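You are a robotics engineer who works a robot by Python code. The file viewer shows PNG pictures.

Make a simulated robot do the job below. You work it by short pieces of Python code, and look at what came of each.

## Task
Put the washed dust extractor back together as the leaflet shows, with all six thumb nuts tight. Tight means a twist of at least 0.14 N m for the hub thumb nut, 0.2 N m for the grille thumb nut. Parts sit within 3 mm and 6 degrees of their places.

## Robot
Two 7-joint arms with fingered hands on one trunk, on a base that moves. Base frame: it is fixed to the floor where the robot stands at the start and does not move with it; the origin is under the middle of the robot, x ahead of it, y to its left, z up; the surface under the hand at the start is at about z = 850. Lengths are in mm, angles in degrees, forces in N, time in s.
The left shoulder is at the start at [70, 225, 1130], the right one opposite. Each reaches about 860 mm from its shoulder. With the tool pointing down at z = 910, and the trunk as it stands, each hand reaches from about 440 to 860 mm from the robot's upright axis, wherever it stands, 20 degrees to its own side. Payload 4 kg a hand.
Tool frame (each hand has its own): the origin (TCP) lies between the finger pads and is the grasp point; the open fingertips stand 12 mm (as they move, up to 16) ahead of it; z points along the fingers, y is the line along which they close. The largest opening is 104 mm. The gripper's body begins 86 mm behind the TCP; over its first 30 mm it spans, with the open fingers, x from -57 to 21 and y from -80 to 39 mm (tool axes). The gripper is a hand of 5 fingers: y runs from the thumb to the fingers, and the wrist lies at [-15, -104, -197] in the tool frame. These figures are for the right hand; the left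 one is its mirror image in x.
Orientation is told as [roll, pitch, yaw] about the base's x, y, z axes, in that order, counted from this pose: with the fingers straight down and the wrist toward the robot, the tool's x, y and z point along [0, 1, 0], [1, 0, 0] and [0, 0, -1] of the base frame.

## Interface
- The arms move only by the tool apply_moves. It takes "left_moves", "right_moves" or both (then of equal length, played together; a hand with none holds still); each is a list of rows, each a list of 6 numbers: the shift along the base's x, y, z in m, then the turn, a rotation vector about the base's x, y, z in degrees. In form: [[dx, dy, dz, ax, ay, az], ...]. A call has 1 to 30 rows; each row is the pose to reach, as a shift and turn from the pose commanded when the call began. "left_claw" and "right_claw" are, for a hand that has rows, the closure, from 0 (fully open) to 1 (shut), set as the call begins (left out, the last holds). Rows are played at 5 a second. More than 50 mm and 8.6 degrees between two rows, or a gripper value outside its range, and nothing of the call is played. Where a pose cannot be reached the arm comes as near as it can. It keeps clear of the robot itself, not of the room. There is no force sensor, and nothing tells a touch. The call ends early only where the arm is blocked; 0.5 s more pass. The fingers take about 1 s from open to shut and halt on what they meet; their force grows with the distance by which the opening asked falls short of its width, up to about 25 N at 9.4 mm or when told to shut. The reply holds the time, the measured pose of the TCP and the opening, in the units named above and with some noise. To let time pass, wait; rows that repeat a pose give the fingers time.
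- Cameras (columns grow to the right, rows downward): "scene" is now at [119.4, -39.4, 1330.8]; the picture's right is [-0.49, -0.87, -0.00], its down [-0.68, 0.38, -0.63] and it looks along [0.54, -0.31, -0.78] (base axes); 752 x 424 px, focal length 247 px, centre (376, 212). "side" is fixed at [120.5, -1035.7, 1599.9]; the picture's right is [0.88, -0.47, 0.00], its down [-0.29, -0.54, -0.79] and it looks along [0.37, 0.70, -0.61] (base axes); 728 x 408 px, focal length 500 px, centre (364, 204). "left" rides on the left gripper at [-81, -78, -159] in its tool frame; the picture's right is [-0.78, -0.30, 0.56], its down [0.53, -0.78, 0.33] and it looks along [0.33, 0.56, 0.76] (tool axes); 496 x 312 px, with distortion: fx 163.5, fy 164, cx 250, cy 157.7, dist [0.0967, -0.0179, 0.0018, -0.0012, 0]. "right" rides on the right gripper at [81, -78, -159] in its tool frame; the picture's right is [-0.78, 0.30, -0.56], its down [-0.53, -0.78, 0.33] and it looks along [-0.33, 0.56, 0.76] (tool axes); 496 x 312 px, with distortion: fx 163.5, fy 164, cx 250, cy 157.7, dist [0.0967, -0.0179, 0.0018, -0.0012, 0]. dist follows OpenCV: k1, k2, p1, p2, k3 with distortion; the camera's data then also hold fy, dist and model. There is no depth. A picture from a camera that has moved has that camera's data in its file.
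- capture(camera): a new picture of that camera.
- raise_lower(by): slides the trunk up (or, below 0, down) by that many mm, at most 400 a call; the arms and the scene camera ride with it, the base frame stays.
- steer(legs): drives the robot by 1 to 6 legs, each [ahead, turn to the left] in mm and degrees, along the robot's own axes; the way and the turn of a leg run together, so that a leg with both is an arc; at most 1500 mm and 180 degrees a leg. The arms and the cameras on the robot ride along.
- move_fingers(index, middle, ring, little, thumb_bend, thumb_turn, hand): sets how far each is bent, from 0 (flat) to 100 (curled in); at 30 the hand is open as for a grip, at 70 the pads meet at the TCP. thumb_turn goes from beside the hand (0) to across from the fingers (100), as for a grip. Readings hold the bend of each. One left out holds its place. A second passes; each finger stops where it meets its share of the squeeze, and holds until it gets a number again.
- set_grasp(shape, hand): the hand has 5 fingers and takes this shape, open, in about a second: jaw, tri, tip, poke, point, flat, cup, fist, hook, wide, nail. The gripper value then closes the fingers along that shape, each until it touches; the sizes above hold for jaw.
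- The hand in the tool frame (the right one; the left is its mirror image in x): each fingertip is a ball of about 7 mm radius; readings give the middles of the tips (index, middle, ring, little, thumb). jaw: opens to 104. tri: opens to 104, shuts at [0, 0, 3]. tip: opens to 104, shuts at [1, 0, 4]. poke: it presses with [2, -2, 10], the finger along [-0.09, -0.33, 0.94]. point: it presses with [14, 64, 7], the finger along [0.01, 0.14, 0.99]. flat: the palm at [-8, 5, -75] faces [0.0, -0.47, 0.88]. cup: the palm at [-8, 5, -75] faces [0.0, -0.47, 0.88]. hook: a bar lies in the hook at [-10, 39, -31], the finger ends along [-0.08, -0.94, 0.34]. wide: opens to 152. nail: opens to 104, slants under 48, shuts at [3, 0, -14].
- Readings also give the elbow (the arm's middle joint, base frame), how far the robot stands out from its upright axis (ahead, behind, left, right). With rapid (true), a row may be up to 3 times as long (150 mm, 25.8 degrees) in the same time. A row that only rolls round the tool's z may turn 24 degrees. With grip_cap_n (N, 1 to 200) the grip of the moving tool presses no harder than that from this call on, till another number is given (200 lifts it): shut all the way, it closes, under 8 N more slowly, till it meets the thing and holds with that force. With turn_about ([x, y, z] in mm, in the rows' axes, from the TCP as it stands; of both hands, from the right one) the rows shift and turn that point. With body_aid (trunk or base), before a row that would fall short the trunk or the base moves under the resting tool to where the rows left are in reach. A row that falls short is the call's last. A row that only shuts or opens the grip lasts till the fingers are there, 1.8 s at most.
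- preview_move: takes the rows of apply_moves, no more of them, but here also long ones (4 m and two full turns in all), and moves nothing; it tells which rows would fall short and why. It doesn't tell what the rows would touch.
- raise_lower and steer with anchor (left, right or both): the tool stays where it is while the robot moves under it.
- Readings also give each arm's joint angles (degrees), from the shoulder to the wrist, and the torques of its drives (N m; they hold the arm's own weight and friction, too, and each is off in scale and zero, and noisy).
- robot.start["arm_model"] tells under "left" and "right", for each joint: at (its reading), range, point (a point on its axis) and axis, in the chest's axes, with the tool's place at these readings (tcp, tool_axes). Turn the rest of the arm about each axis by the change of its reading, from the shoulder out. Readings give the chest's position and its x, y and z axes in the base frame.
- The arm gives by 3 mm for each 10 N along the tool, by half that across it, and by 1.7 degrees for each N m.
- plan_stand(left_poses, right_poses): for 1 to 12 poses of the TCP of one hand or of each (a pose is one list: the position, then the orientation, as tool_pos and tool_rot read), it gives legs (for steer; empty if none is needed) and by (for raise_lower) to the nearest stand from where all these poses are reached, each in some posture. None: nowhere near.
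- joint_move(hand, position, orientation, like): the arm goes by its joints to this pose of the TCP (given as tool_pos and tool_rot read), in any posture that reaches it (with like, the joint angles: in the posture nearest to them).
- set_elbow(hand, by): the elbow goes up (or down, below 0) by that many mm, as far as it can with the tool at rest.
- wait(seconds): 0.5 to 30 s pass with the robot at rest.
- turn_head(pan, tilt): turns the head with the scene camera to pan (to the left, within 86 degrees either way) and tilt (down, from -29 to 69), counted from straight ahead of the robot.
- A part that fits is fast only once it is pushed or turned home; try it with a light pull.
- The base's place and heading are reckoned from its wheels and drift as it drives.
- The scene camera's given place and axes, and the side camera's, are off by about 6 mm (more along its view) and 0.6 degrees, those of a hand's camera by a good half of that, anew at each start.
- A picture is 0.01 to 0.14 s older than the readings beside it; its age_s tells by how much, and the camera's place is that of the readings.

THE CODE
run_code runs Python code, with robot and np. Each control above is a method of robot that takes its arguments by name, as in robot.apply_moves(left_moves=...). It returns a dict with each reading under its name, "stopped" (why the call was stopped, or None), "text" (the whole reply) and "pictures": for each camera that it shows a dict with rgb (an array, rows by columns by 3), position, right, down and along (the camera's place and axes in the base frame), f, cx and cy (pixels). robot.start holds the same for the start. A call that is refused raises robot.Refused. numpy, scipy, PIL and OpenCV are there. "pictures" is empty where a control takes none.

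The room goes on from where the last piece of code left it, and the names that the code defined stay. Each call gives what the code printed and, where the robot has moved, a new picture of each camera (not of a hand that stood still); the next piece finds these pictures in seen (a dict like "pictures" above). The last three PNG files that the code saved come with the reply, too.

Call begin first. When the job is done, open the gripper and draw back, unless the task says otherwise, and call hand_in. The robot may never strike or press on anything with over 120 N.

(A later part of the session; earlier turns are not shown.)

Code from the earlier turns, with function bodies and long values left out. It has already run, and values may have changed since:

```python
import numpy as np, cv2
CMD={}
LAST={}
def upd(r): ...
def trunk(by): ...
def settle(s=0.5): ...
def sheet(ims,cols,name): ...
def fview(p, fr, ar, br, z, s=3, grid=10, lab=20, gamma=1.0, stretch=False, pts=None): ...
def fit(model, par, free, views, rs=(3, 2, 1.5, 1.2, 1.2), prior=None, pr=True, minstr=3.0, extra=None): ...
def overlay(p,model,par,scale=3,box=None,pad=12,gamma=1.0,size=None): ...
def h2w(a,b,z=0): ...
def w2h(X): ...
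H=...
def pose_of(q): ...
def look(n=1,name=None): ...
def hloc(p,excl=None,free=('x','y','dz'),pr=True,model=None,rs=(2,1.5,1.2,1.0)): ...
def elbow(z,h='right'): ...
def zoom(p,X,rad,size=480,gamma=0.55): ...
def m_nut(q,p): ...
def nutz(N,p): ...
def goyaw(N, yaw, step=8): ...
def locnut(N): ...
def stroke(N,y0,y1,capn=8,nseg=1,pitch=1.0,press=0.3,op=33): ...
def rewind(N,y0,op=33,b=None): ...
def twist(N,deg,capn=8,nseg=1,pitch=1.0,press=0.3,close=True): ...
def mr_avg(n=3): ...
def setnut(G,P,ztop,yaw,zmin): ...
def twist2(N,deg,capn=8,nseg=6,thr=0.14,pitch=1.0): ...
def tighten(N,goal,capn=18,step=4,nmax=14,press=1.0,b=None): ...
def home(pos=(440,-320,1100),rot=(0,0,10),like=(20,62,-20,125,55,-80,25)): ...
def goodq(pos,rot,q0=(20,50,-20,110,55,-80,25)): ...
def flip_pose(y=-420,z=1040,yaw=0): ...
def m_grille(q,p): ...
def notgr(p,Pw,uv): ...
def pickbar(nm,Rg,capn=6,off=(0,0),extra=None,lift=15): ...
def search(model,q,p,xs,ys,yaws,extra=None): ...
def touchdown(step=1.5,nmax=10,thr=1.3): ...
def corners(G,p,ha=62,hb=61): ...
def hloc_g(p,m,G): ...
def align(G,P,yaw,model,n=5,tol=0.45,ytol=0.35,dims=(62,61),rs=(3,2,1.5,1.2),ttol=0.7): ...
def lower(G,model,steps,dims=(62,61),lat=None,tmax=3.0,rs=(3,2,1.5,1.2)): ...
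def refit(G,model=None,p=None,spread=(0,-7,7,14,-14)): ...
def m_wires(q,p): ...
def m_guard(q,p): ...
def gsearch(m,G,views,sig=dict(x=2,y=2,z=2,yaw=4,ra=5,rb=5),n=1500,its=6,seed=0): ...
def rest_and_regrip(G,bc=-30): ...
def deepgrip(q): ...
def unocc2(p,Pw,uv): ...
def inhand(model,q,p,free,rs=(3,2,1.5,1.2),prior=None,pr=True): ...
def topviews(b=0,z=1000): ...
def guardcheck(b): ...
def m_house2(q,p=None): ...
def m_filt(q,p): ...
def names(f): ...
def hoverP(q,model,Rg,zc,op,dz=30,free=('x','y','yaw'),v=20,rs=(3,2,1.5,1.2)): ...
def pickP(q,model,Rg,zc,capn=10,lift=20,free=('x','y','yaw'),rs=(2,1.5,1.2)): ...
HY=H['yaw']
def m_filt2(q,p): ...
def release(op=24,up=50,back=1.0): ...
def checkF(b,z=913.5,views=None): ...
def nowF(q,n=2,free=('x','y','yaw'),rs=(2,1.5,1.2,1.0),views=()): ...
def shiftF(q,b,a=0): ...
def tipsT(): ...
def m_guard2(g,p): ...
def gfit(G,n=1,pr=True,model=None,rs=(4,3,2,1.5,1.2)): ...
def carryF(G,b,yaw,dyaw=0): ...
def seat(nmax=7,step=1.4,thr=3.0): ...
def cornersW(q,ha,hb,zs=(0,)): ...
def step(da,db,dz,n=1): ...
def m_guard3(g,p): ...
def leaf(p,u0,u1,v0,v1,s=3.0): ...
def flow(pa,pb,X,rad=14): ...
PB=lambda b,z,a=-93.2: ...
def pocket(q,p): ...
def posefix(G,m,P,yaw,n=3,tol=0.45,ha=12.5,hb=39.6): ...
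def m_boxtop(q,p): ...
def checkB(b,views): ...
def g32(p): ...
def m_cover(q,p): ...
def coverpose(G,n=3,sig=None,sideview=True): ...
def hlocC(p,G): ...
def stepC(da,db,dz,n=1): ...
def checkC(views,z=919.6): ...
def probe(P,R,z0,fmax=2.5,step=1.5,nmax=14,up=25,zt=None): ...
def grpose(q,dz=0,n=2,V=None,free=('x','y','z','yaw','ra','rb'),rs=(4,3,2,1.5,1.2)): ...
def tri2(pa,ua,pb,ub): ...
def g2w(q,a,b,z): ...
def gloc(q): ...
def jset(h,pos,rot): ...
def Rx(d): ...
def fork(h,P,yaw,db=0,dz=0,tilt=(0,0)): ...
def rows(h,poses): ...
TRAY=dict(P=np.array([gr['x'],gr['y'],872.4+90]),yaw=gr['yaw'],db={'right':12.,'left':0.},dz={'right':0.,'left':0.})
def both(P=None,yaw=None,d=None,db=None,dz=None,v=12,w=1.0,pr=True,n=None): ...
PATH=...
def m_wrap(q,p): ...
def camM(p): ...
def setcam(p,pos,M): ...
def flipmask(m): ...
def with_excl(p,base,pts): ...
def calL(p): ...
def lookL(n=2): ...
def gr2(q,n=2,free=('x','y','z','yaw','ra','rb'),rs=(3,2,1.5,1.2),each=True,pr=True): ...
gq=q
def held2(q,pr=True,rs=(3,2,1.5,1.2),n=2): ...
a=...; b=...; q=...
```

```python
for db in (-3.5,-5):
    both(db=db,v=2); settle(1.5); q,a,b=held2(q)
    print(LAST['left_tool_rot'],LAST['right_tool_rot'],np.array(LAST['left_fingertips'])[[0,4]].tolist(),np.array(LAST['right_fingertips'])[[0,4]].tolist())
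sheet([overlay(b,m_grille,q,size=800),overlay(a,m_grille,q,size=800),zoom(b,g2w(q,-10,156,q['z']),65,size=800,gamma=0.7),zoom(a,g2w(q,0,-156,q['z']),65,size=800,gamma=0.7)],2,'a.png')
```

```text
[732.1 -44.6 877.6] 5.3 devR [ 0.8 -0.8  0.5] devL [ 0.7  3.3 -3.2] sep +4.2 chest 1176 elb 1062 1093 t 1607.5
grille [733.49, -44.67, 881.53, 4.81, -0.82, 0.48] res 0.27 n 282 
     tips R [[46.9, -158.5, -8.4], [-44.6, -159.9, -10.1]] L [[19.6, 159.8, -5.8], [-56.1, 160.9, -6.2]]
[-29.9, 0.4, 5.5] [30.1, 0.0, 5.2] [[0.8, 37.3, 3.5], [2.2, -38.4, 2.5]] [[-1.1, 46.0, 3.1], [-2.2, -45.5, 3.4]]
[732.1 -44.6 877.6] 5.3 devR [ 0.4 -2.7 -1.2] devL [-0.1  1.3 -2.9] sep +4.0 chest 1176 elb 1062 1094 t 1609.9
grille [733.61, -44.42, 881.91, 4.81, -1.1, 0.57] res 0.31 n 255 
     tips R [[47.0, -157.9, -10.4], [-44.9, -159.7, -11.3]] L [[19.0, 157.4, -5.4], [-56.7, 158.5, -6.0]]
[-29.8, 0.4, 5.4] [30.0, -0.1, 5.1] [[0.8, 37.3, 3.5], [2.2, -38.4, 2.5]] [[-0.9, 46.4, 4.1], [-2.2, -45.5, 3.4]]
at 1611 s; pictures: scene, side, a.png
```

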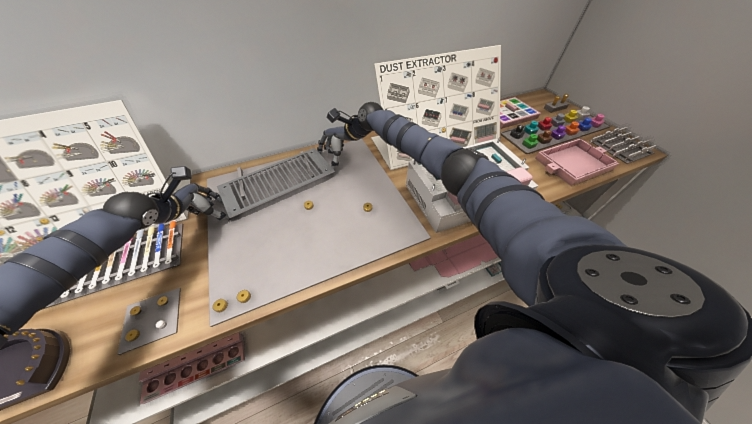

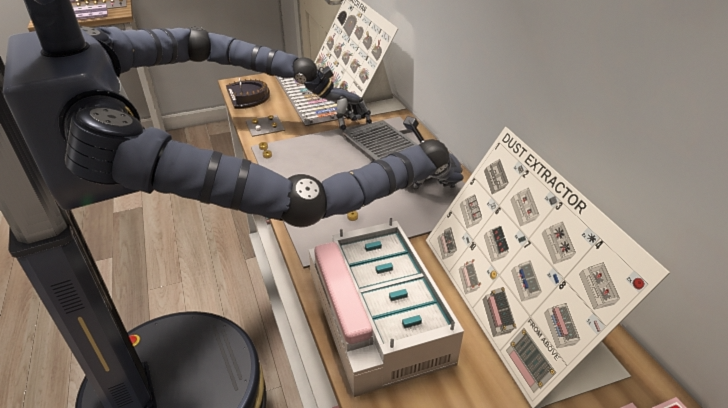

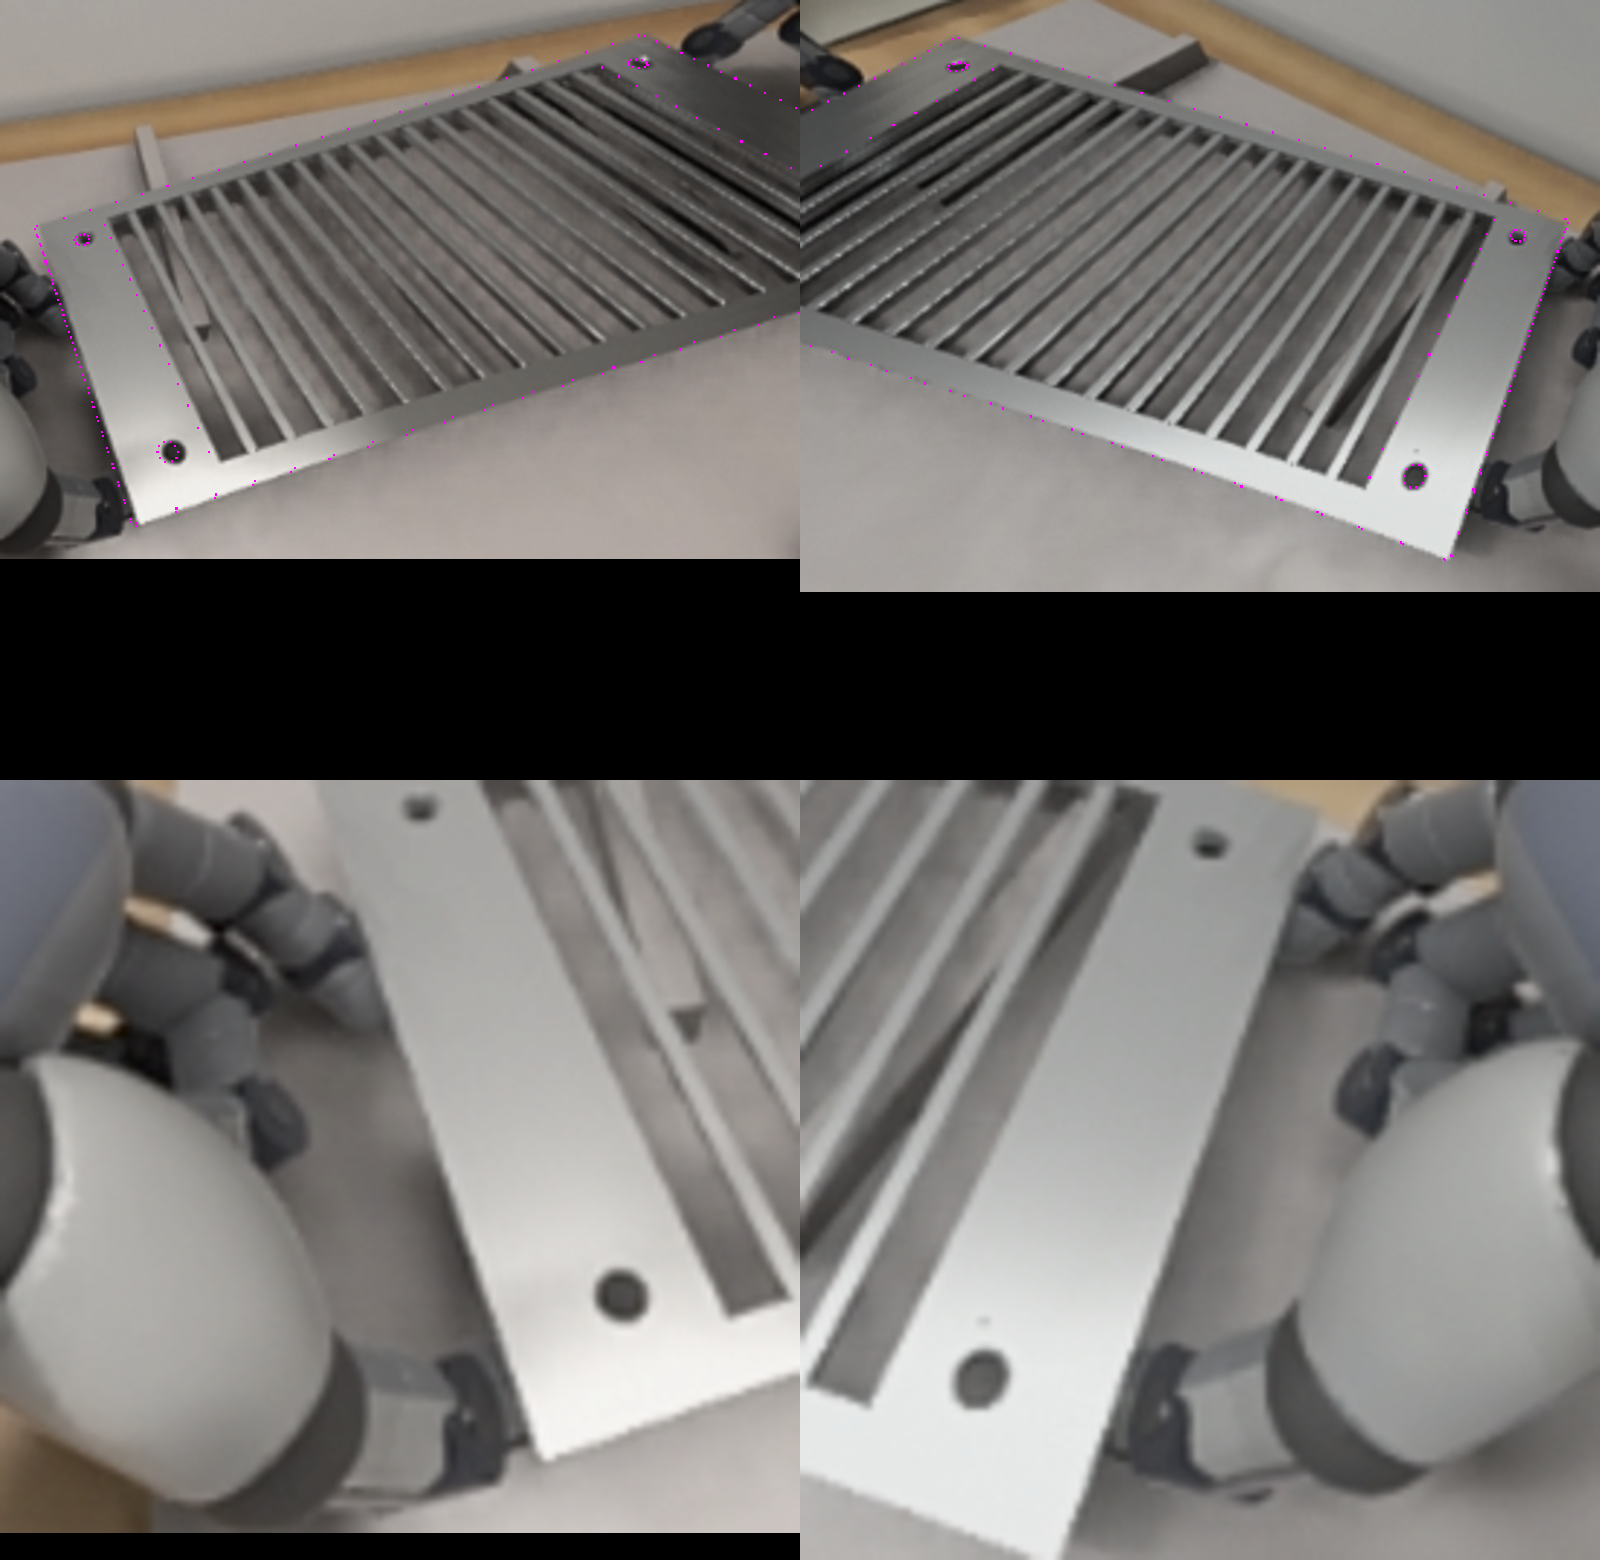

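```python
import inspect
both(d=(-2,0,15),v=8)
q=dict(q,x=q['x']-2,z=q['z']+15)
r_=held2(q); print(r_)
```

```text
[154, 150, 146],
        [153, 150, 146]],

       [[132, 124, 118],
        [132, 124, 118],
        [132, 124, 117],
        ...,
        [154, 150, 146],
        [154, 150, 146],
        [154, 150, 146]],

       [[130, 124, 118],
        [132, 124, 118],
        [132, 124, 117],
        ...,
        [153, 150, 145],
        [153, 150, 145],
        [154, 151, 146]],

       ...,

       [[ 29,  30,  32],
        [ 28,  28,  32],
        [ 28,  28,  32],
        ...,
        [178, 168, 162],
        [178, 168, 162],
        [178, 168, 164]],

       [[ 28,  29,  32],
        [ 28,  28,  32],
        [ 29,  29,  34],
        ...,
        [178, 168, 162],
        [178, 168, 162],
        [178, 169, 164]],

       [[ 28,  29,  32],
        [ 28,  28,  32],
        [ 28,  28,  33],
        ...,
        [177, 168, 161],
        [178, 168, 162],
        [178, 169, 163]]], shape=(312, 496, 3), dtype=uint8), 'cam': 'left', 'tp': array([699.1, 112.6, 885.7]), 'tR': array([[-0.1,  1. ,  0. ],
       [ 0.9,  0.1, -0.5],
       [-0.5, -0. , -0.9]]), 'q': [75.4, 35.1, -88.2, 75.5, 64.5, -36.6, 65.5], 'tips': array([[  0.8,  37.3,   3.5],
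       [  8.6,  -3.7, -48.9],
       [ 24.9,  -7.2, -55.8],
       [ 36.7,  -8.3, -62.3],
       [  2.2, -38.4,   2.5]]), 'cp': array([700.1, 110.6, 889.1]), 'cR': array([[-0.1,  1. ,  0. ],
       [ 0.9,  0.1, -0.5],
       [-0.5,  0. , -0.9]]), 'TP': array([699.4, 112. , 886.7]), 'TR': array([[-0.1,  1. ,  0. ],
       [ 0.9,  0.1, -0.5],
       [-0.5,  0. , -0.9]]), 'mask': array([[0, 0, 0, ..., 0, 0, 0],
       [0, 0, 0, ..., 0, 0, 0],
       [0, 0, 0, ..., 0, 0, 0],
       ...,
       [1, 1, 1, ..., 0, 0, 0],
       [1, 1, 1, ..., 0, 0, 0],
       [1, 1, 1, ..., 0, 0, 0]], shape=(312, 496), dtype=uint8), 'f32': array([[[133., 124., 120.],
        [132., 124., 118.],
        [132., 124., 118.],
        ...,
        [154., 150., 146.],
        [154., 150., 146.],
        [153., 150., 146.]],

       [[132., 124., 118.],
        [132., 124., 118.],
        [132., 124., 117.],
        ...,
        [154., 150., 146.],
        [154., 150., 146.],
        [154., 150., 146.]],

       [[130., 124., 118.],
        [132., 124., 118.],
        [132., 124., 117.],
        ...,
        [153., 150., 145.],
        [153., 150., 145.],
        [154., 151., 146.]],

       ...,

       [[ 29.,  30.,  32.],
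        [ 28.,  28.,  32.],
        [ 28.,  28.,  32.],
        ...,
        [178., 168., 162.],
        [178., 168., 162.],
        [178., 168., 164.]],

       [[ 28.,  29.,  32.],
        [ 28.,  28.,  32.],
        [ 29.,  29.,  34.],
        ...,
        [178., 168., 162.],
        [178., 168., 162.],
        [178., 169., 164.]],

       [[ 28.,  29.,  32.],
        [ 28.,  28.,  32.],
        [ 28.,  28.,  33.],
        ...,
        [177., 168., 161.],
        [178., 168., 162.],
        [178., 169., 163.]]], shape=(312, 496, 3), dtype=float32), 'dbg': (array([[232.8, 130.8],
       [242. , 128.1],
       [251. , 125.3],
       [260. , 122.6],
       [268.9, 119.9],
       [277.8, 117.1],
       [286.7, 114.4],
       [295.5, 111.6],
       [304.4, 108.8],
       [313.2, 106. ],
       [322.1, 103.2],
       [331. , 100.4],
       [339.9,  97.6],
       [348.8,  94.7],
       [357.8,  91.9],
       [366.8,  89. ],
       [375.9,  86.1],
       [384.9,  83.2],
       [394. ,  80.3],
       [403.1,  77.3],
       [412.2,  74.4],
       [421.3,  71.5],
       [430.4,  68.6],
       [439.5,  65.8],
       [441.5,  65.9],
       [445.6,  67.8],
       [449.8,  69.7],
       [454.2,  71.6],
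       [458.6,  73.7],
       [468. ,  77.9],
       [472.9,  80.2],
       [478. ,  82.5],
       [483.2,  84.9],
       [488.6,  87.4],
       [488.5, 161.4],
       [474.9, 165.8],
       [461.1, 170.1],
       [447.2, 174.5],
       [433.2, 178.8],
       [419.3, 183.2],
       [405.3, 187.5],
       [391.4, 191.9],
       [377.6, 196.2],
       [363.8, 200.6],
       [336.4, 209.4],
       [322.8, 214. ],
       [309.2, 218.6],
       [295.5, 223.3],
       [281.7, 228.2],
       [261.2, 219. ],
       [259.2, 212.9],
       [257.3, 207.2],
       [255.5, 201.7],
       [253.7, 196.4],
       [252.1, 191.4],
       [244.6, 169.1],
       [483.3, 164.1],
       [469.9, 168.4],
       [456.4, 172.7],
       [442.8, 176.9],
       [429.2, 181.1],
       [415.6, 185.4],
       [402. , 189.6],
       [388.5, 193.9],
       [375. , 198.1],
       [361.6, 202.4],
       [348.2, 206.7],
       [334.9, 211. ],
       [321.6, 215.5],
       [308.3, 220. ],
       [294.9, 224.6],
       [281.5, 229.4],
       [261.5, 220.3],
       [259.6, 214.4],
       [257.7, 208.7],
       [255.9, 203.3],
       [254.2, 198.1],
       [252.5, 193.2],
       [427. ,  76.5],
       [432.9,  79.6],
       [439.2,  82.8],
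       [445.8,  86.2],
       [459.9,  93.4],
       [467.5,  97.3],
       [475.6, 101.4],
       [484. , 105.8],
       [293. , 208.7],
       [247.5, 133.9],
       [246.3, 134.6],
       [245.8, 135.7],
       [246.2, 136.8],
       [249.1, 133.8],
       [436.8,  74. ],
       [436.2,  75.6],
       [437.7,  76.3],
       [439.8,  76.6],
       [441.6,  76.4],
       [442.6,  75.7],
       [442.2,  74.8],
       [440.7,  74.1],
       [438.7,  73.8],
       [277.1, 205.2],
       [275.4, 206.5],
       [274.9, 208.5],
       [275.8, 210.6],
       [277.6, 211.9],
       [281.5, 210.6],
       [282. , 208.5],
       [281.1, 206.4],
       [279.2, 205.2]]), array([[232.7, 130.5],
       [241.9, 127.9],
       [251. , 125.1],
       [260. , 122.6],
       [268.9, 119.9],
       [277.8, 117. ],
       [286.6, 114.2],
       [295.5, 111.6],
       [304.4, 108.8],
       [313.2, 106.1],
       [322.1, 103.2],
       [331. , 100.5],
       [339.9,  97.8],
       [348.9,  94.8],
       [357.8,  91.9],
       [366.8,  89. ],
       [375.9,  86.2],
       [385. ,  83.3],
       [394. ,  80.2],
       [403.1,  77.4],
       [412.2,  74.5],
       [421.4,  71.9],
       [430.5,  68.8],
       [439.3,  65.1],
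       [441.8,  65.2],
       [446. ,  67. ],
       [450.1,  69. ],
       [454.6,  70.7],
       [458.8,  73.2],
       [468. ,  77.9],
       [472.9,  80.2],
       [477.9,  82.7],
       [483. ,  85.3],
       [488.4,  87.8],
       [488.8, 162.2],
       [475.1, 166.6],
       [461.4, 171. ],
       [447.5, 175.4],
       [433.5, 179.8],
       [419.5, 184. ],
       [405.6, 188.3],
       [391.7, 192.8],
       [377.9, 197.1],
       [364.1, 201.4],
       [336.7, 210.1],
       [323.1, 214.7],
       [309.4, 219.2],
       [295.8, 224.2],
       [281.9, 228.9],
       [260.7, 219.2],
       [258.6, 213.2],
       [256.5, 207.4],
       [254.8, 201.9],
       [252.8, 196.7],
       [251.4, 191.6],
       [243.9, 169.3],
       [483.2, 164. ],
       [469.9, 168.2],
       [456.4, 172.6],
       [442.8, 176.7],
       [429.2, 181. ],
       [415.6, 185.3],
       [402. , 189.5],
       [388.4, 193.6],
       [375. , 198. ],
       [361.6, 202.4],
       [348.1, 206.3],
       [334.8, 210.8],
       [321.5, 215.3],
       [308.2, 219.7],
       [294.9, 224.5],
       [281.4, 229.1],
       [261.2, 220.5],
       [258.9, 214.6],
       [256.9, 209. ],
       [255.3, 203.5],
       [253.5, 198.4],
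       [251.8, 193.4],
       [427.3,  75.8],
       [433.2,  79.1],
       [439.4,  82.4],
       [445.9,  85.9],
       [460. ,  93.1],
       [467.5,  97.4],
       [475.4, 101.7],
       [483.7, 106.3],
       [292.4, 209. ],
       [247.6, 134. ],
       [246.7, 135. ],
       [246.8, 135.8],
       [246.9, 136.1],
       [249.1, 133.7],
       [436.8,  74. ],
       [436.7,  75. ],
       [437.8,  75.9],
       [439.8,  76.5],
       [441.7,  76.7],
       [443.4,  76. ],
       [442.4,  74.6],
       [440.7,  74.2],
       [438.7,  73.9],
       [277.3, 205.8],
       [276.2, 207. ],
       [275.9, 208.5],
       [276.2, 210.3],
       [277.6, 212.1],
       [281.4, 210.5],
       [281.8, 208.5],
       [280.3, 207.1],
       [279.3, 205. ]]))})
at 1612 s; pictures: scene, right, left, side
```

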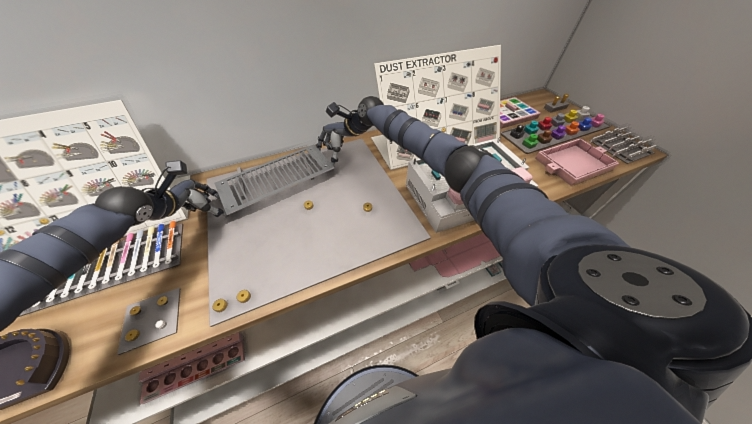

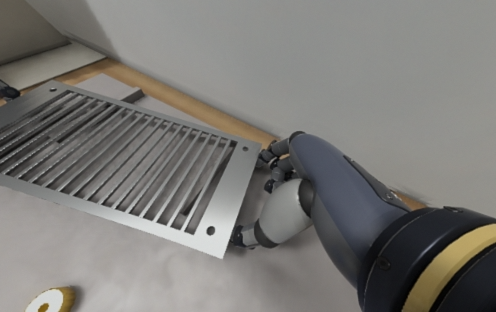

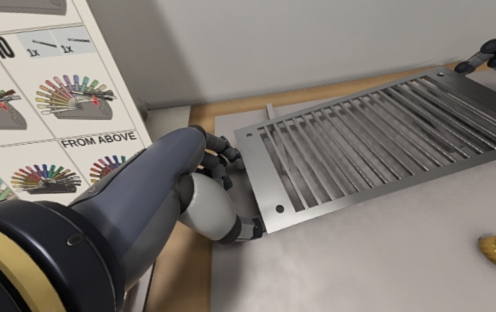

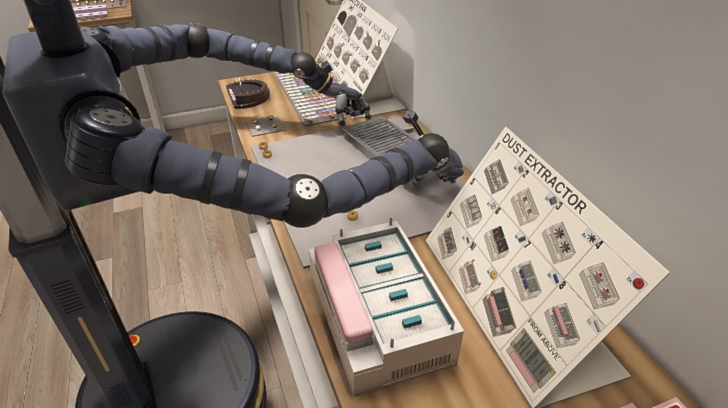

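```python
print([type(x) for x in r_])
q,pR,pL=r_
def hq():
    global q,pR,pL
    P=TRAY['P']
    q0=dict(q,x=P[0]+OFFQ[0],y=P[1]+OFFQ[1],z=P[2]+OFFQ[2],yaw=TRAY['yaw']+OFFQ[3])
    q,pR,pL=held2(q0)
    OFFQ[:]=[q['x']-P[0],q['y']-P[1],q['z']-P[2],q['yaw']-TRAY['yaw']]
    print('off',np.round(OFFQ,2))
P=TRAY['P']
OFFQ=[q['x']-P[0],q['y']-P[1],q['z']-P[2],q['yaw']-TRAY['yaw']]
hq()
```

```text
[<class 'dict'>, <class 'dict'>, <class 'dict'>]
grille [731.18, -43.58, 896.79, 4.99, -0.86, 0.94] res 0.27 n 256 
     tips R [[47.2, -158.1, -9.1], [-44.7, -159.6, -10.6]] L [[19.4, 157.1, -6.2], [-56.3, 158.4, -7.3]]
off [ 1.1  1.   4.2 -0.3]
at 1612 s; pictures: none, as the robot has not moved
```

```python
both(P=(712,-48,935),yaw=4.5,v=12); hq()
both(P=PATH[0][0],yaw=PATH[0][1],v=12); hq()
```

```text
[712. -48. 935.] 4.5 devR [ 0.4 -2.1 -1.4] devL [ 0.6  1.9 -3.3] sep +4.0 chest 1176 elb 1074 1120 t 1613.9
grille [713.16, -47.32, 939.36, 4.12, -1.15, 0.84] res 0.33 n 259 
     tips R [[47.1, -158.1, -11.0], [-44.8, -160.1, -12.2]] L [[20.2, 157.4, -5.6], [-55.5, 158.6, -6.5]]
off [ 1.2  0.7  4.4 -0.4]
[690. -50. 970.] 3.5 devR [-0.1 -2.8 -1.6] devL [ 0.6  2.8 -3.5] sep +5.5 chest 1176 elb 1084 1138 t 1615.5
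grille [691.43, -50.24, 974.91, 3.05, -0.82, 1.1] res 0.30 n 285 
     tips R [[47.2, -157.2, -9.8], [-44.7, -158.8, -11.8]] L [[19.9, 158.9, -7.1], [-55.8, 160.0, -8.3]]
off [ 1.4 -0.2  4.9 -0.5]
at 1615 s; pictures: scene, right, left, side
```

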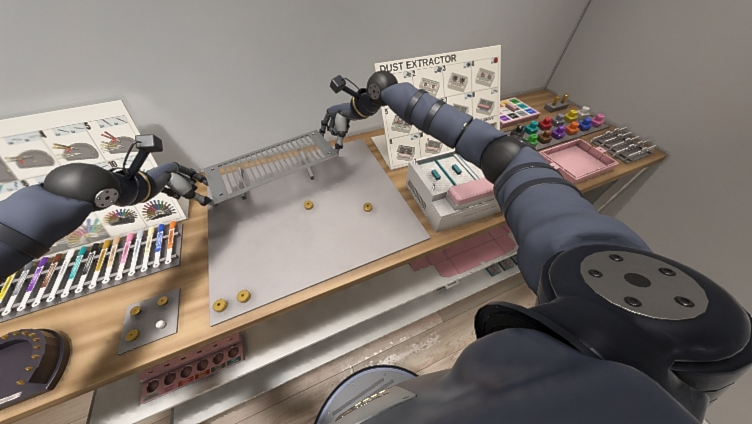

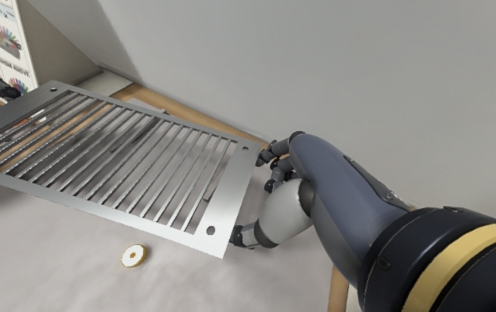

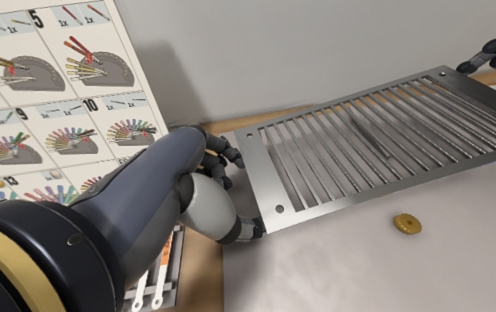

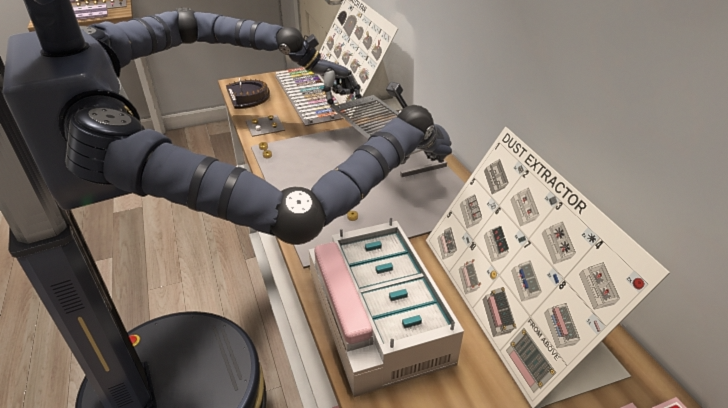

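```python
for i in (1,2):
    both(P=PATH[i][0],yaw=PATH[i][1],v=12); hq()
```

```text
[ 610.  -80. 1000.] 0 devR [ 1.1 -1.7  0.1] devL [ 0.6  2.2 -2.1] sep +3.8 chest 1176 elb 1102 1147 t 1618.3
grille [611.78, -80.67, 1005.53, -0.36, -0.63, 0.97] res 0.25 n 270 
     tips R [[47.0, -156.5, -9.4], [-44.9, -157.9, -11.3]] L [[19.8, 157.3, -7.5], [-56.9, 159.8, -9.0]]
off [ 1.8 -0.7  5.5 -0.4]
[ 540. -170. 1000.] -3 devR [ 1.4  0.1 -0.5] devL [ 0.6  3.7 -2.2] sep +3.6 chest 1180 elb 1144 1145 t 1621.6
grille [541.61, -169.04, 1005.81, -3.21, -0.69, 1.45] res 0.33 n 281 
     tips R [[47.0, -157.2, -10.0], [-44.8, -158.8, -12.1]] L [[20.5, 156.7, -7.5], [-56.2, 159.3, -9.6]]
off [ 1.6  1.   5.8 -0.2]
at 1622 s; pictures: scene, right, left, side
```

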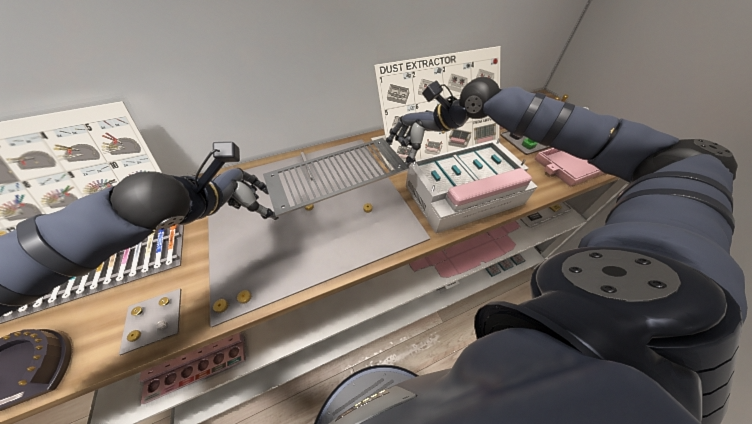

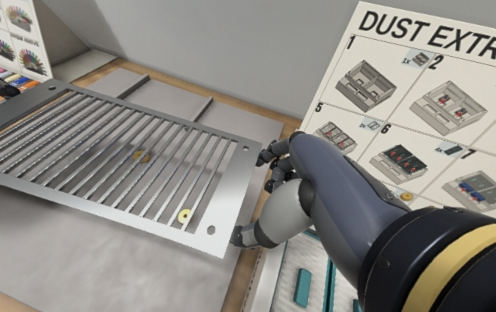

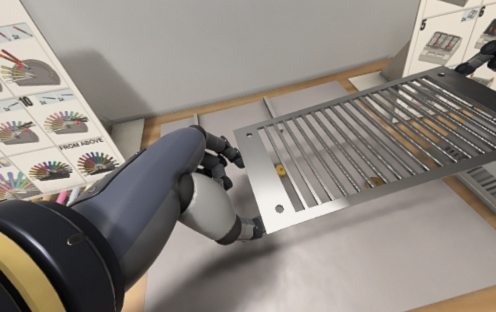

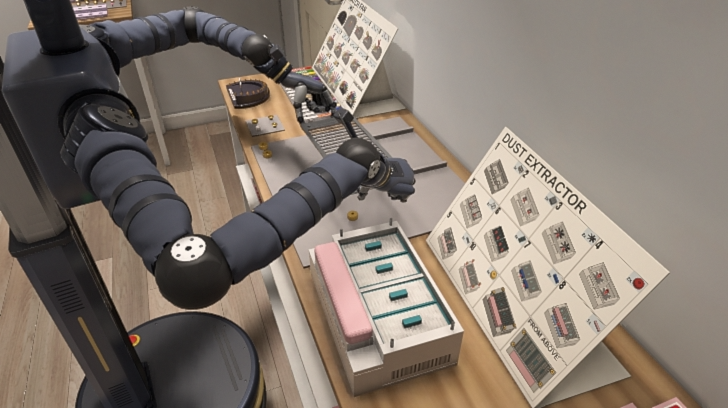

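```python
both(P=PATH[3][0],yaw=PATH[3][1],v=12); hq()
print(LAST['left_fingertips'],LAST['right_fingertips'])
```

```text
[ 490. -280. 1000.] -6 devR [ 0.4 -0.8  0.5] devL [ 0.3  2.  -1.4] sep +2.8 chest 1171 elb 1203 1140 t 1625.1
grille [491.58, -279.54, 1005.08, -6.2, -0.78, 0.61] res 0.32 n 267 
     tips R [[46.3, -157.0, -9.8], [-45.6, -158.6, -10.5]] L [[21.1, 156.9, -5.9], [-56.6, 158.6, -7.3]]
off [ 1.6  0.5  5.1 -0.2]
[[0.4, 38.4, 3.6], [8.6, -3.7, -48.9], [24.9, -7.2, -55.8], [36.7, -8.3, -62.3], [2.3, -39.3, 3.1]] [[-0.9, 46.4, 4.1], [-8.8, -4.0, -47.7], [-24.3, -6.6, -56.0], [-35.5, -8.3, -61.7], [-2.2, -45.5, 3.4]]
at 1625 s; pictures: scene, right, left, side
```

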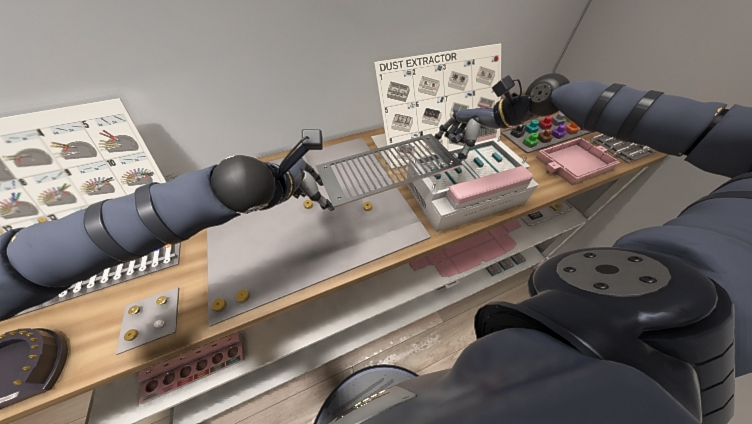

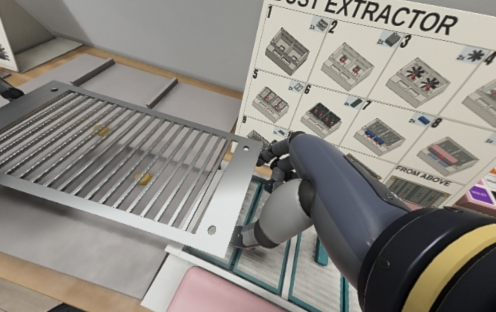

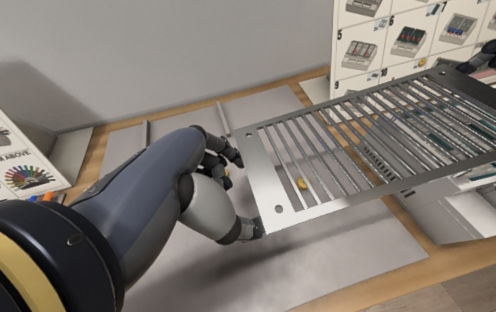

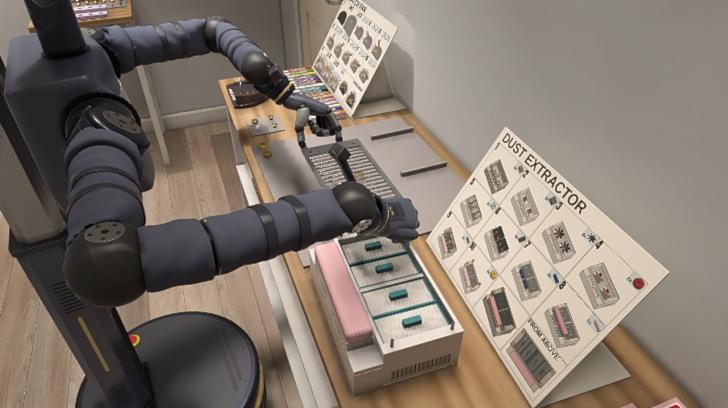

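```python
both(P=PATH[4][0],yaw=PATH[4][1],v=12); hq()
print(LAST['left_fingertips'],LAST['right_fingertips'],LAST['left_joint angles'],LAST['right_joint angles'])
```

```text
[ 465. -400. 1000.] -8 devR [ 0.7 -1.   1.1] devL [ 0.6  1.5 -2.2] sep +2.6 chest 1171 elb 1207 1140 t 1628.6
grille [466.45, -400.41, 1006.65, -8.2, -0.8, 0.99] res 0.33 n 284 
     tips R [[46.6, -156.7, -10.8], [-45.3, -158.4, -12.3]] L [[21.4, 157.6, -7.8], [-56.1, 159.1, -9.7]]
off [ 1.4 -0.4  6.7 -0.2]
[[0.5, 38.2, 3.5], [8.6, -3.7, -48.9], [24.9, -7.2, -55.8], [36.7, -8.3, -62.3], [2.3, -39.3, 3.1]] [[-0.9, 46.4, 4.1], [-8.8, -4.0, -47.7], [-24.3, -6.6, -56.0], [-35.5, -8.3, -61.7], [-2.2, -45.5, 3.4]] [84.6, -1.9, -87.0, 94.7, 45.5, -68.3, 105.4] [52.8, 102.0, -63.6, 85.2, 137.0, -49.5, -14.9]
at 1629 s; pictures: scene, right, left, side
```

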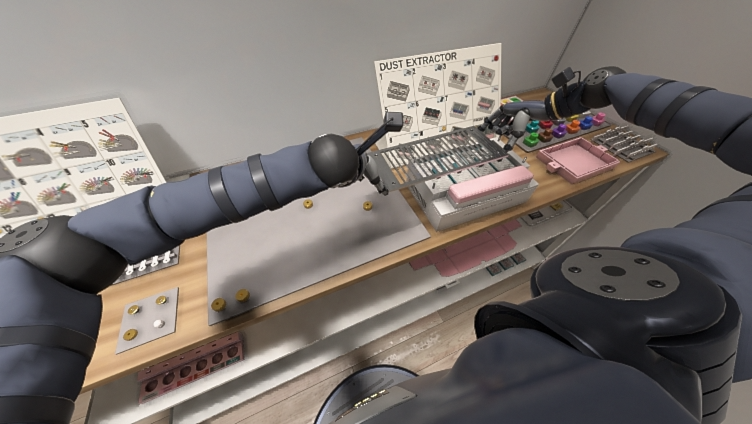

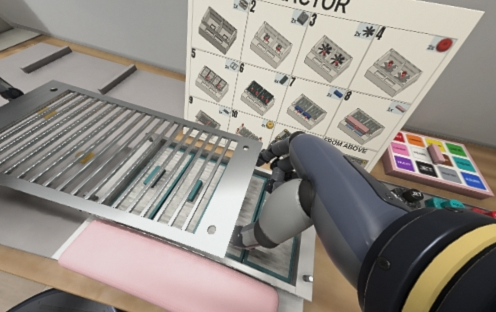

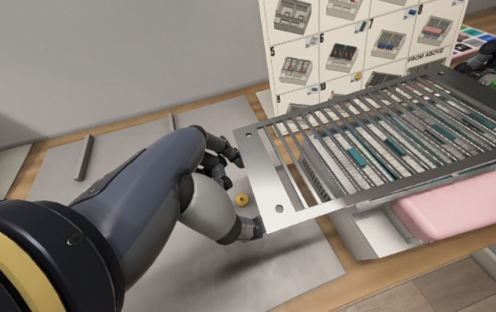

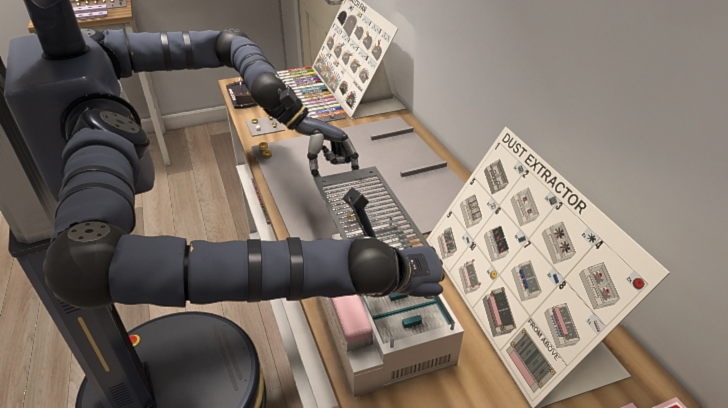

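```python
Pm=(np.array(PATH[4][0],float)+h2w(0,0,1000))/2
both(P=Pm,yaw=-8.5,v=12); hq()
both(P=h2w(-0.5,0,1000),yaw=HY+0.2,v=10); hq()
print(LAST['left_fingertips'],LAST['right_fingertips'],LAST['left_joint angles'],LAST['right_joint angles'])
print(w2h([q['x'],q['y'],q['z']]))
```

```text
[ 457.5 -455.1 1000. ] -8.5 devR [-1.  -2.4  0.8] devL [ 1.1  0.9 -2.6] sep +3.2 chest 1172 elb 1197 1143 t 1630.3
grille [458.44, -455.94, 1007.54, -8.82, -0.8, 1.24] res 0.35 n 271 
     tips R [[46.7, -156.8, -11.1], [-45.2, -158.5, -13.1]] L [[21.8, 157.6, -8.9], [-55.7, 159.0, -11.1]]
off [ 1.  -0.8  7.5 -0.3]
[ 449.4 -510.2 1000. ] -8.87 devR [ 1.3 -0.3 -1.6] devL [-0.5  4.  -1.4] sep +4.3 chest 1172 elb 1181 1149 t 1632.4
grille [451.07, -509.45, 1006.95, -8.87, -0.45, 1.16] res 0.28 n 283 
     tips R [[46.3, -158.0, -10.9], [-45.4, -159.3, -13.0]] L [[21.1, 158.0, -8.5], [-56.4, 158.7, -10.0]]
off [ 1.6  0.7  7.  -0. ]
[[0.5, 38.2, 3.5], [8.6, -3.7, -48.9], [24.9, -7.2, -55.8], [36.7, -8.3, -62.3], [1.1, -39.3, 3.1]] [[-1.0, 46.3, 3.7], [-8.8, -4.0, -47.7], [-24.3, -6.6, -56.0], [-35.5, -8.3, -61.7], [-2.2, -45.5, 3.4]] [85.4, -21.2, -87.9, 72.2, 46.5, -65.0, 103.0] [55.6, 93.3, -62.2, 55.1, 139.4, -67.6, -29.6]
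[   1.     0.9 1007. ]
at 1632 s; pictures: scene, right, left, side
```

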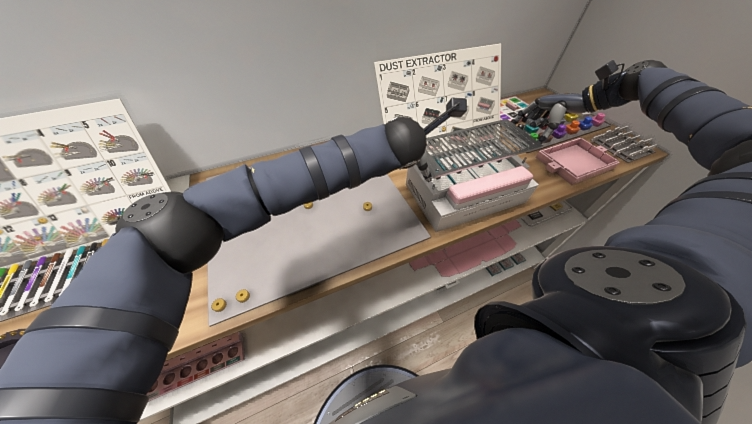

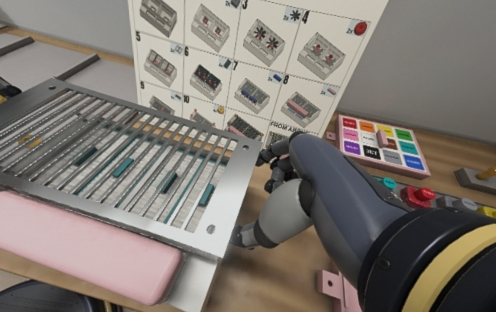

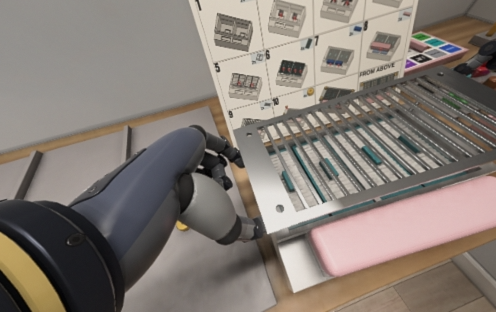

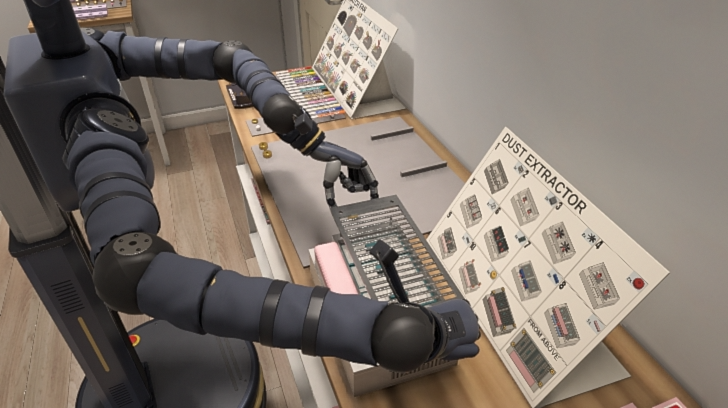

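```python
both(P=h2w(-0.7,-0.5,972),v=10); hq()
print(w2h([q['x'],q['y'],q['z']]))
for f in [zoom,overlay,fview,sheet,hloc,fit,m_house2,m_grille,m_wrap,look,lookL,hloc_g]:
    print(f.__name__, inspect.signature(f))
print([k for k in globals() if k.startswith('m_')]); print(H)
```

```text
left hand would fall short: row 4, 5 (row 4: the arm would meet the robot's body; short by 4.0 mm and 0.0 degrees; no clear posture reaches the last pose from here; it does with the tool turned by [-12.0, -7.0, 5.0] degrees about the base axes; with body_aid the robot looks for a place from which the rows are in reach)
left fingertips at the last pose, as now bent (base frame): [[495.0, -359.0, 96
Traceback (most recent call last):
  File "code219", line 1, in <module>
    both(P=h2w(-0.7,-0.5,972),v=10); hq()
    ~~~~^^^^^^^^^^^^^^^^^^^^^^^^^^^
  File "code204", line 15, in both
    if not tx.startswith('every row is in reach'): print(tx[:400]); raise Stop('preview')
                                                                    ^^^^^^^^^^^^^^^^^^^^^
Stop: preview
at 1632 s; pictures: scene, side
```

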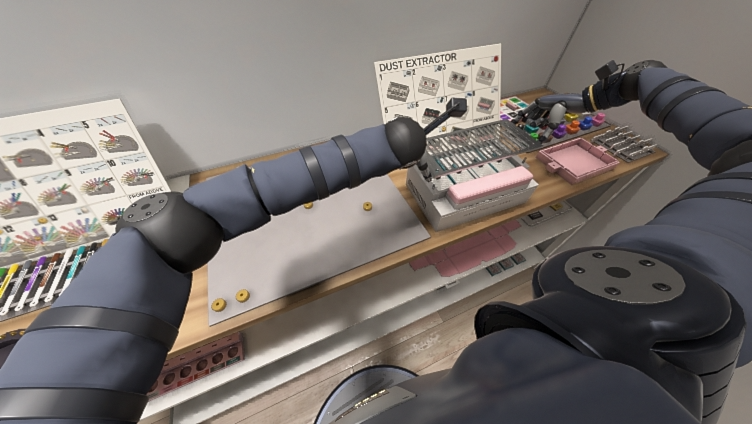

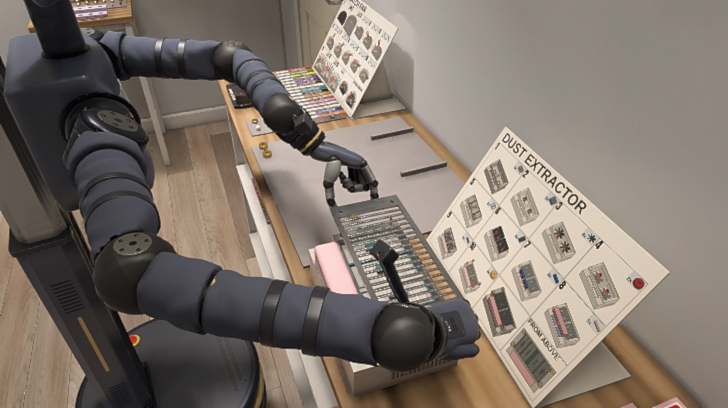

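```python
for d in [(0,0,-10),(0,0,-15),(0,0,-20),(0,0,-28),(0,0,-55),(0,-2,0),(0,-5,0),(0,-10,0),(-3,0,0),(-6,0,0),(3,0,0),(0,0,10)]:
    rw=[[d[0]/1000*t,d[1]/1000*t,d[2]/1000*t,0,0,0] for t in (0.25,0.5,0.75,1)]
    print(d,robot.preview_move(left_moves=rw,right_moves=rw)['text'][:200].replace('\n',' | '))
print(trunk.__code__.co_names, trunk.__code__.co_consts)
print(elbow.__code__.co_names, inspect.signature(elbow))
```

```text
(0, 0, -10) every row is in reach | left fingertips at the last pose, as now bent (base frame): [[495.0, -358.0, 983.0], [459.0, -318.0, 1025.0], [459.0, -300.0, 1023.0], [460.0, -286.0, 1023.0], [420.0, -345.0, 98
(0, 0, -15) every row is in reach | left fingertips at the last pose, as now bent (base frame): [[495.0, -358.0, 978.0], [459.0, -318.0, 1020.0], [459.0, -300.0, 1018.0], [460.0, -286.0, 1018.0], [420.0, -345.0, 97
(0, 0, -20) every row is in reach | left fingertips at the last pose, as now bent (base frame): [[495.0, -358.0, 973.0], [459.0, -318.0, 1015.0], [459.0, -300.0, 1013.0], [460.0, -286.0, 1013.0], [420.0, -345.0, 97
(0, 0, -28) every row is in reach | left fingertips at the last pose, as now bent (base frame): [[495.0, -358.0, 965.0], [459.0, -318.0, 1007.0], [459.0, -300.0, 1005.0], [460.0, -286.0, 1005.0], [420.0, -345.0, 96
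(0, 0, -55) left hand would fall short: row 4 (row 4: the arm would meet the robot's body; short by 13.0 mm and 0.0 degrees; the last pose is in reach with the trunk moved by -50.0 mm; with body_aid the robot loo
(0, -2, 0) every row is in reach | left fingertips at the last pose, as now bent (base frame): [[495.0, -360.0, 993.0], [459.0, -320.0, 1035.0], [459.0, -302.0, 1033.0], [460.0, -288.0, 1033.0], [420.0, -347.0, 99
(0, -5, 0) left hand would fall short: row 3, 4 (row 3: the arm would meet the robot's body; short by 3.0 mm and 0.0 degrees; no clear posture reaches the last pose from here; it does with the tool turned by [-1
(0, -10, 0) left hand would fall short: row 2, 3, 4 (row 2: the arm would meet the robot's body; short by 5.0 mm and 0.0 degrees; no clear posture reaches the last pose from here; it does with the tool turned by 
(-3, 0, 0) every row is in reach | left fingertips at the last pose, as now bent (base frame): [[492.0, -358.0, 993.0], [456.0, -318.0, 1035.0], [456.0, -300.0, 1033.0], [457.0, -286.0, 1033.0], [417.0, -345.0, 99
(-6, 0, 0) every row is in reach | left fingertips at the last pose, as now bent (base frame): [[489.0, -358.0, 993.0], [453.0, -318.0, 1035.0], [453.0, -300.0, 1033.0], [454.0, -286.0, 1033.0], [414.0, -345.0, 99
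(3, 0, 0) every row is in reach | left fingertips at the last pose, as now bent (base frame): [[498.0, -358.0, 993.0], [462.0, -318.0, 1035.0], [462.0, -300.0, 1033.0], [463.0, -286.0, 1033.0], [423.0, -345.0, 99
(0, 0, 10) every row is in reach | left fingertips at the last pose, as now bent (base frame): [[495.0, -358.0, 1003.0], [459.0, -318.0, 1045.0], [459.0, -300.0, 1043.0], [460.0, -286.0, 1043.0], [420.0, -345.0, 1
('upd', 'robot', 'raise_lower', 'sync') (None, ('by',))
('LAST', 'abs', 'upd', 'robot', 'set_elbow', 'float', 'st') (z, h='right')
at 1632 s; pictures: scene, side
```

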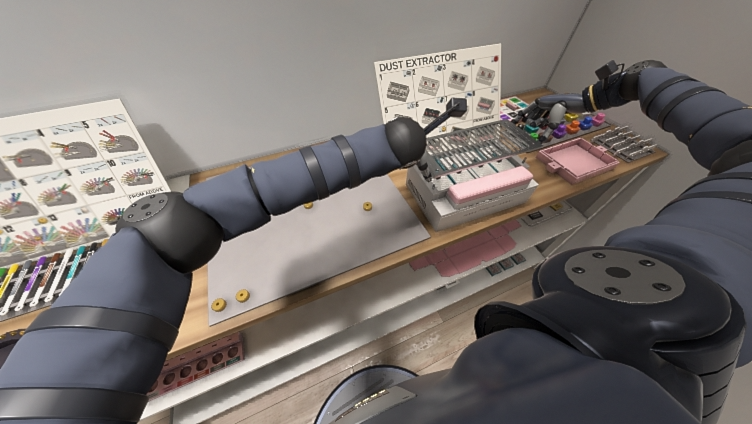

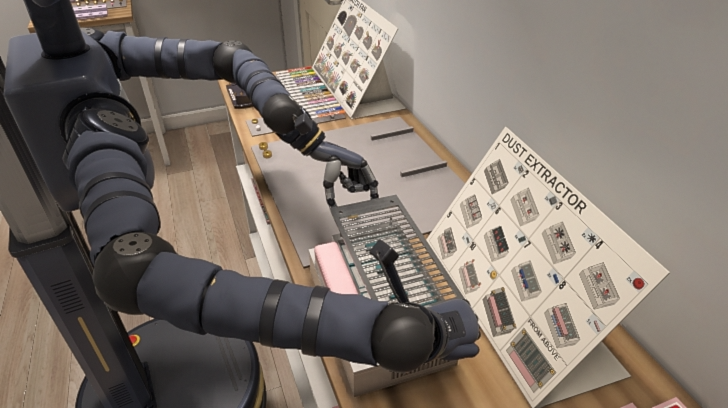

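```python
def sepm(n=4):
    L=[];R=[]
    for i in range(n):
        r=robot.wait(seconds=0.5); upd(r); L.append(r['left_tool_pos']); R.append(r['right_tool_pos'])
    L=np.mean(L,0);R=np.mean(R,0)
    print('L',np.round(L,1),'R',np.round(R,1),'sep',round(np.linalg.norm(L-R),2),'chest',LAST['chest position'], 'devL',np.round(L-CMD['left'][0],1),'devR',np.round(R-CMD['right'][0],1))
print(CMD)
def tdown(by):
    r=robot.raise_lower(by=by); upd(r)
    if r['stopped']: print('STOPPED',r['stopped'])
    for h in CMD: CMD[h]=(np.array(CMD[h][0])+[0,0,by],CMD[h][1])
    TRAY['P']=TRAY['P']+[0,0,by]
sepm()
```

```text
{'left': (array([ 458.4, -352.3,  996.5]), array([[ 0.1,  1. , -0.1],
       [ 0.9, -0.2, -0.5],
       [-0.5,  0. , -0.9]])), 'right': (array([ 425.7, -665.7,  996.5]), array([[ 0.1,  1. ,  0.1],
       [ 0.9, -0.2,  0.5],
       [ 0.5,  0. , -0.9]]))}
L [ 458.7 -348.6  994.8] R [ 426.8 -666.2  995.2] sep 319.2 chest [-0.5, -0.2, 1171.8] devL [ 0.3  3.7 -1.6] devR [ 1.1 -0.5 -1.3]
at 1634 s; pictures: scene, side
```

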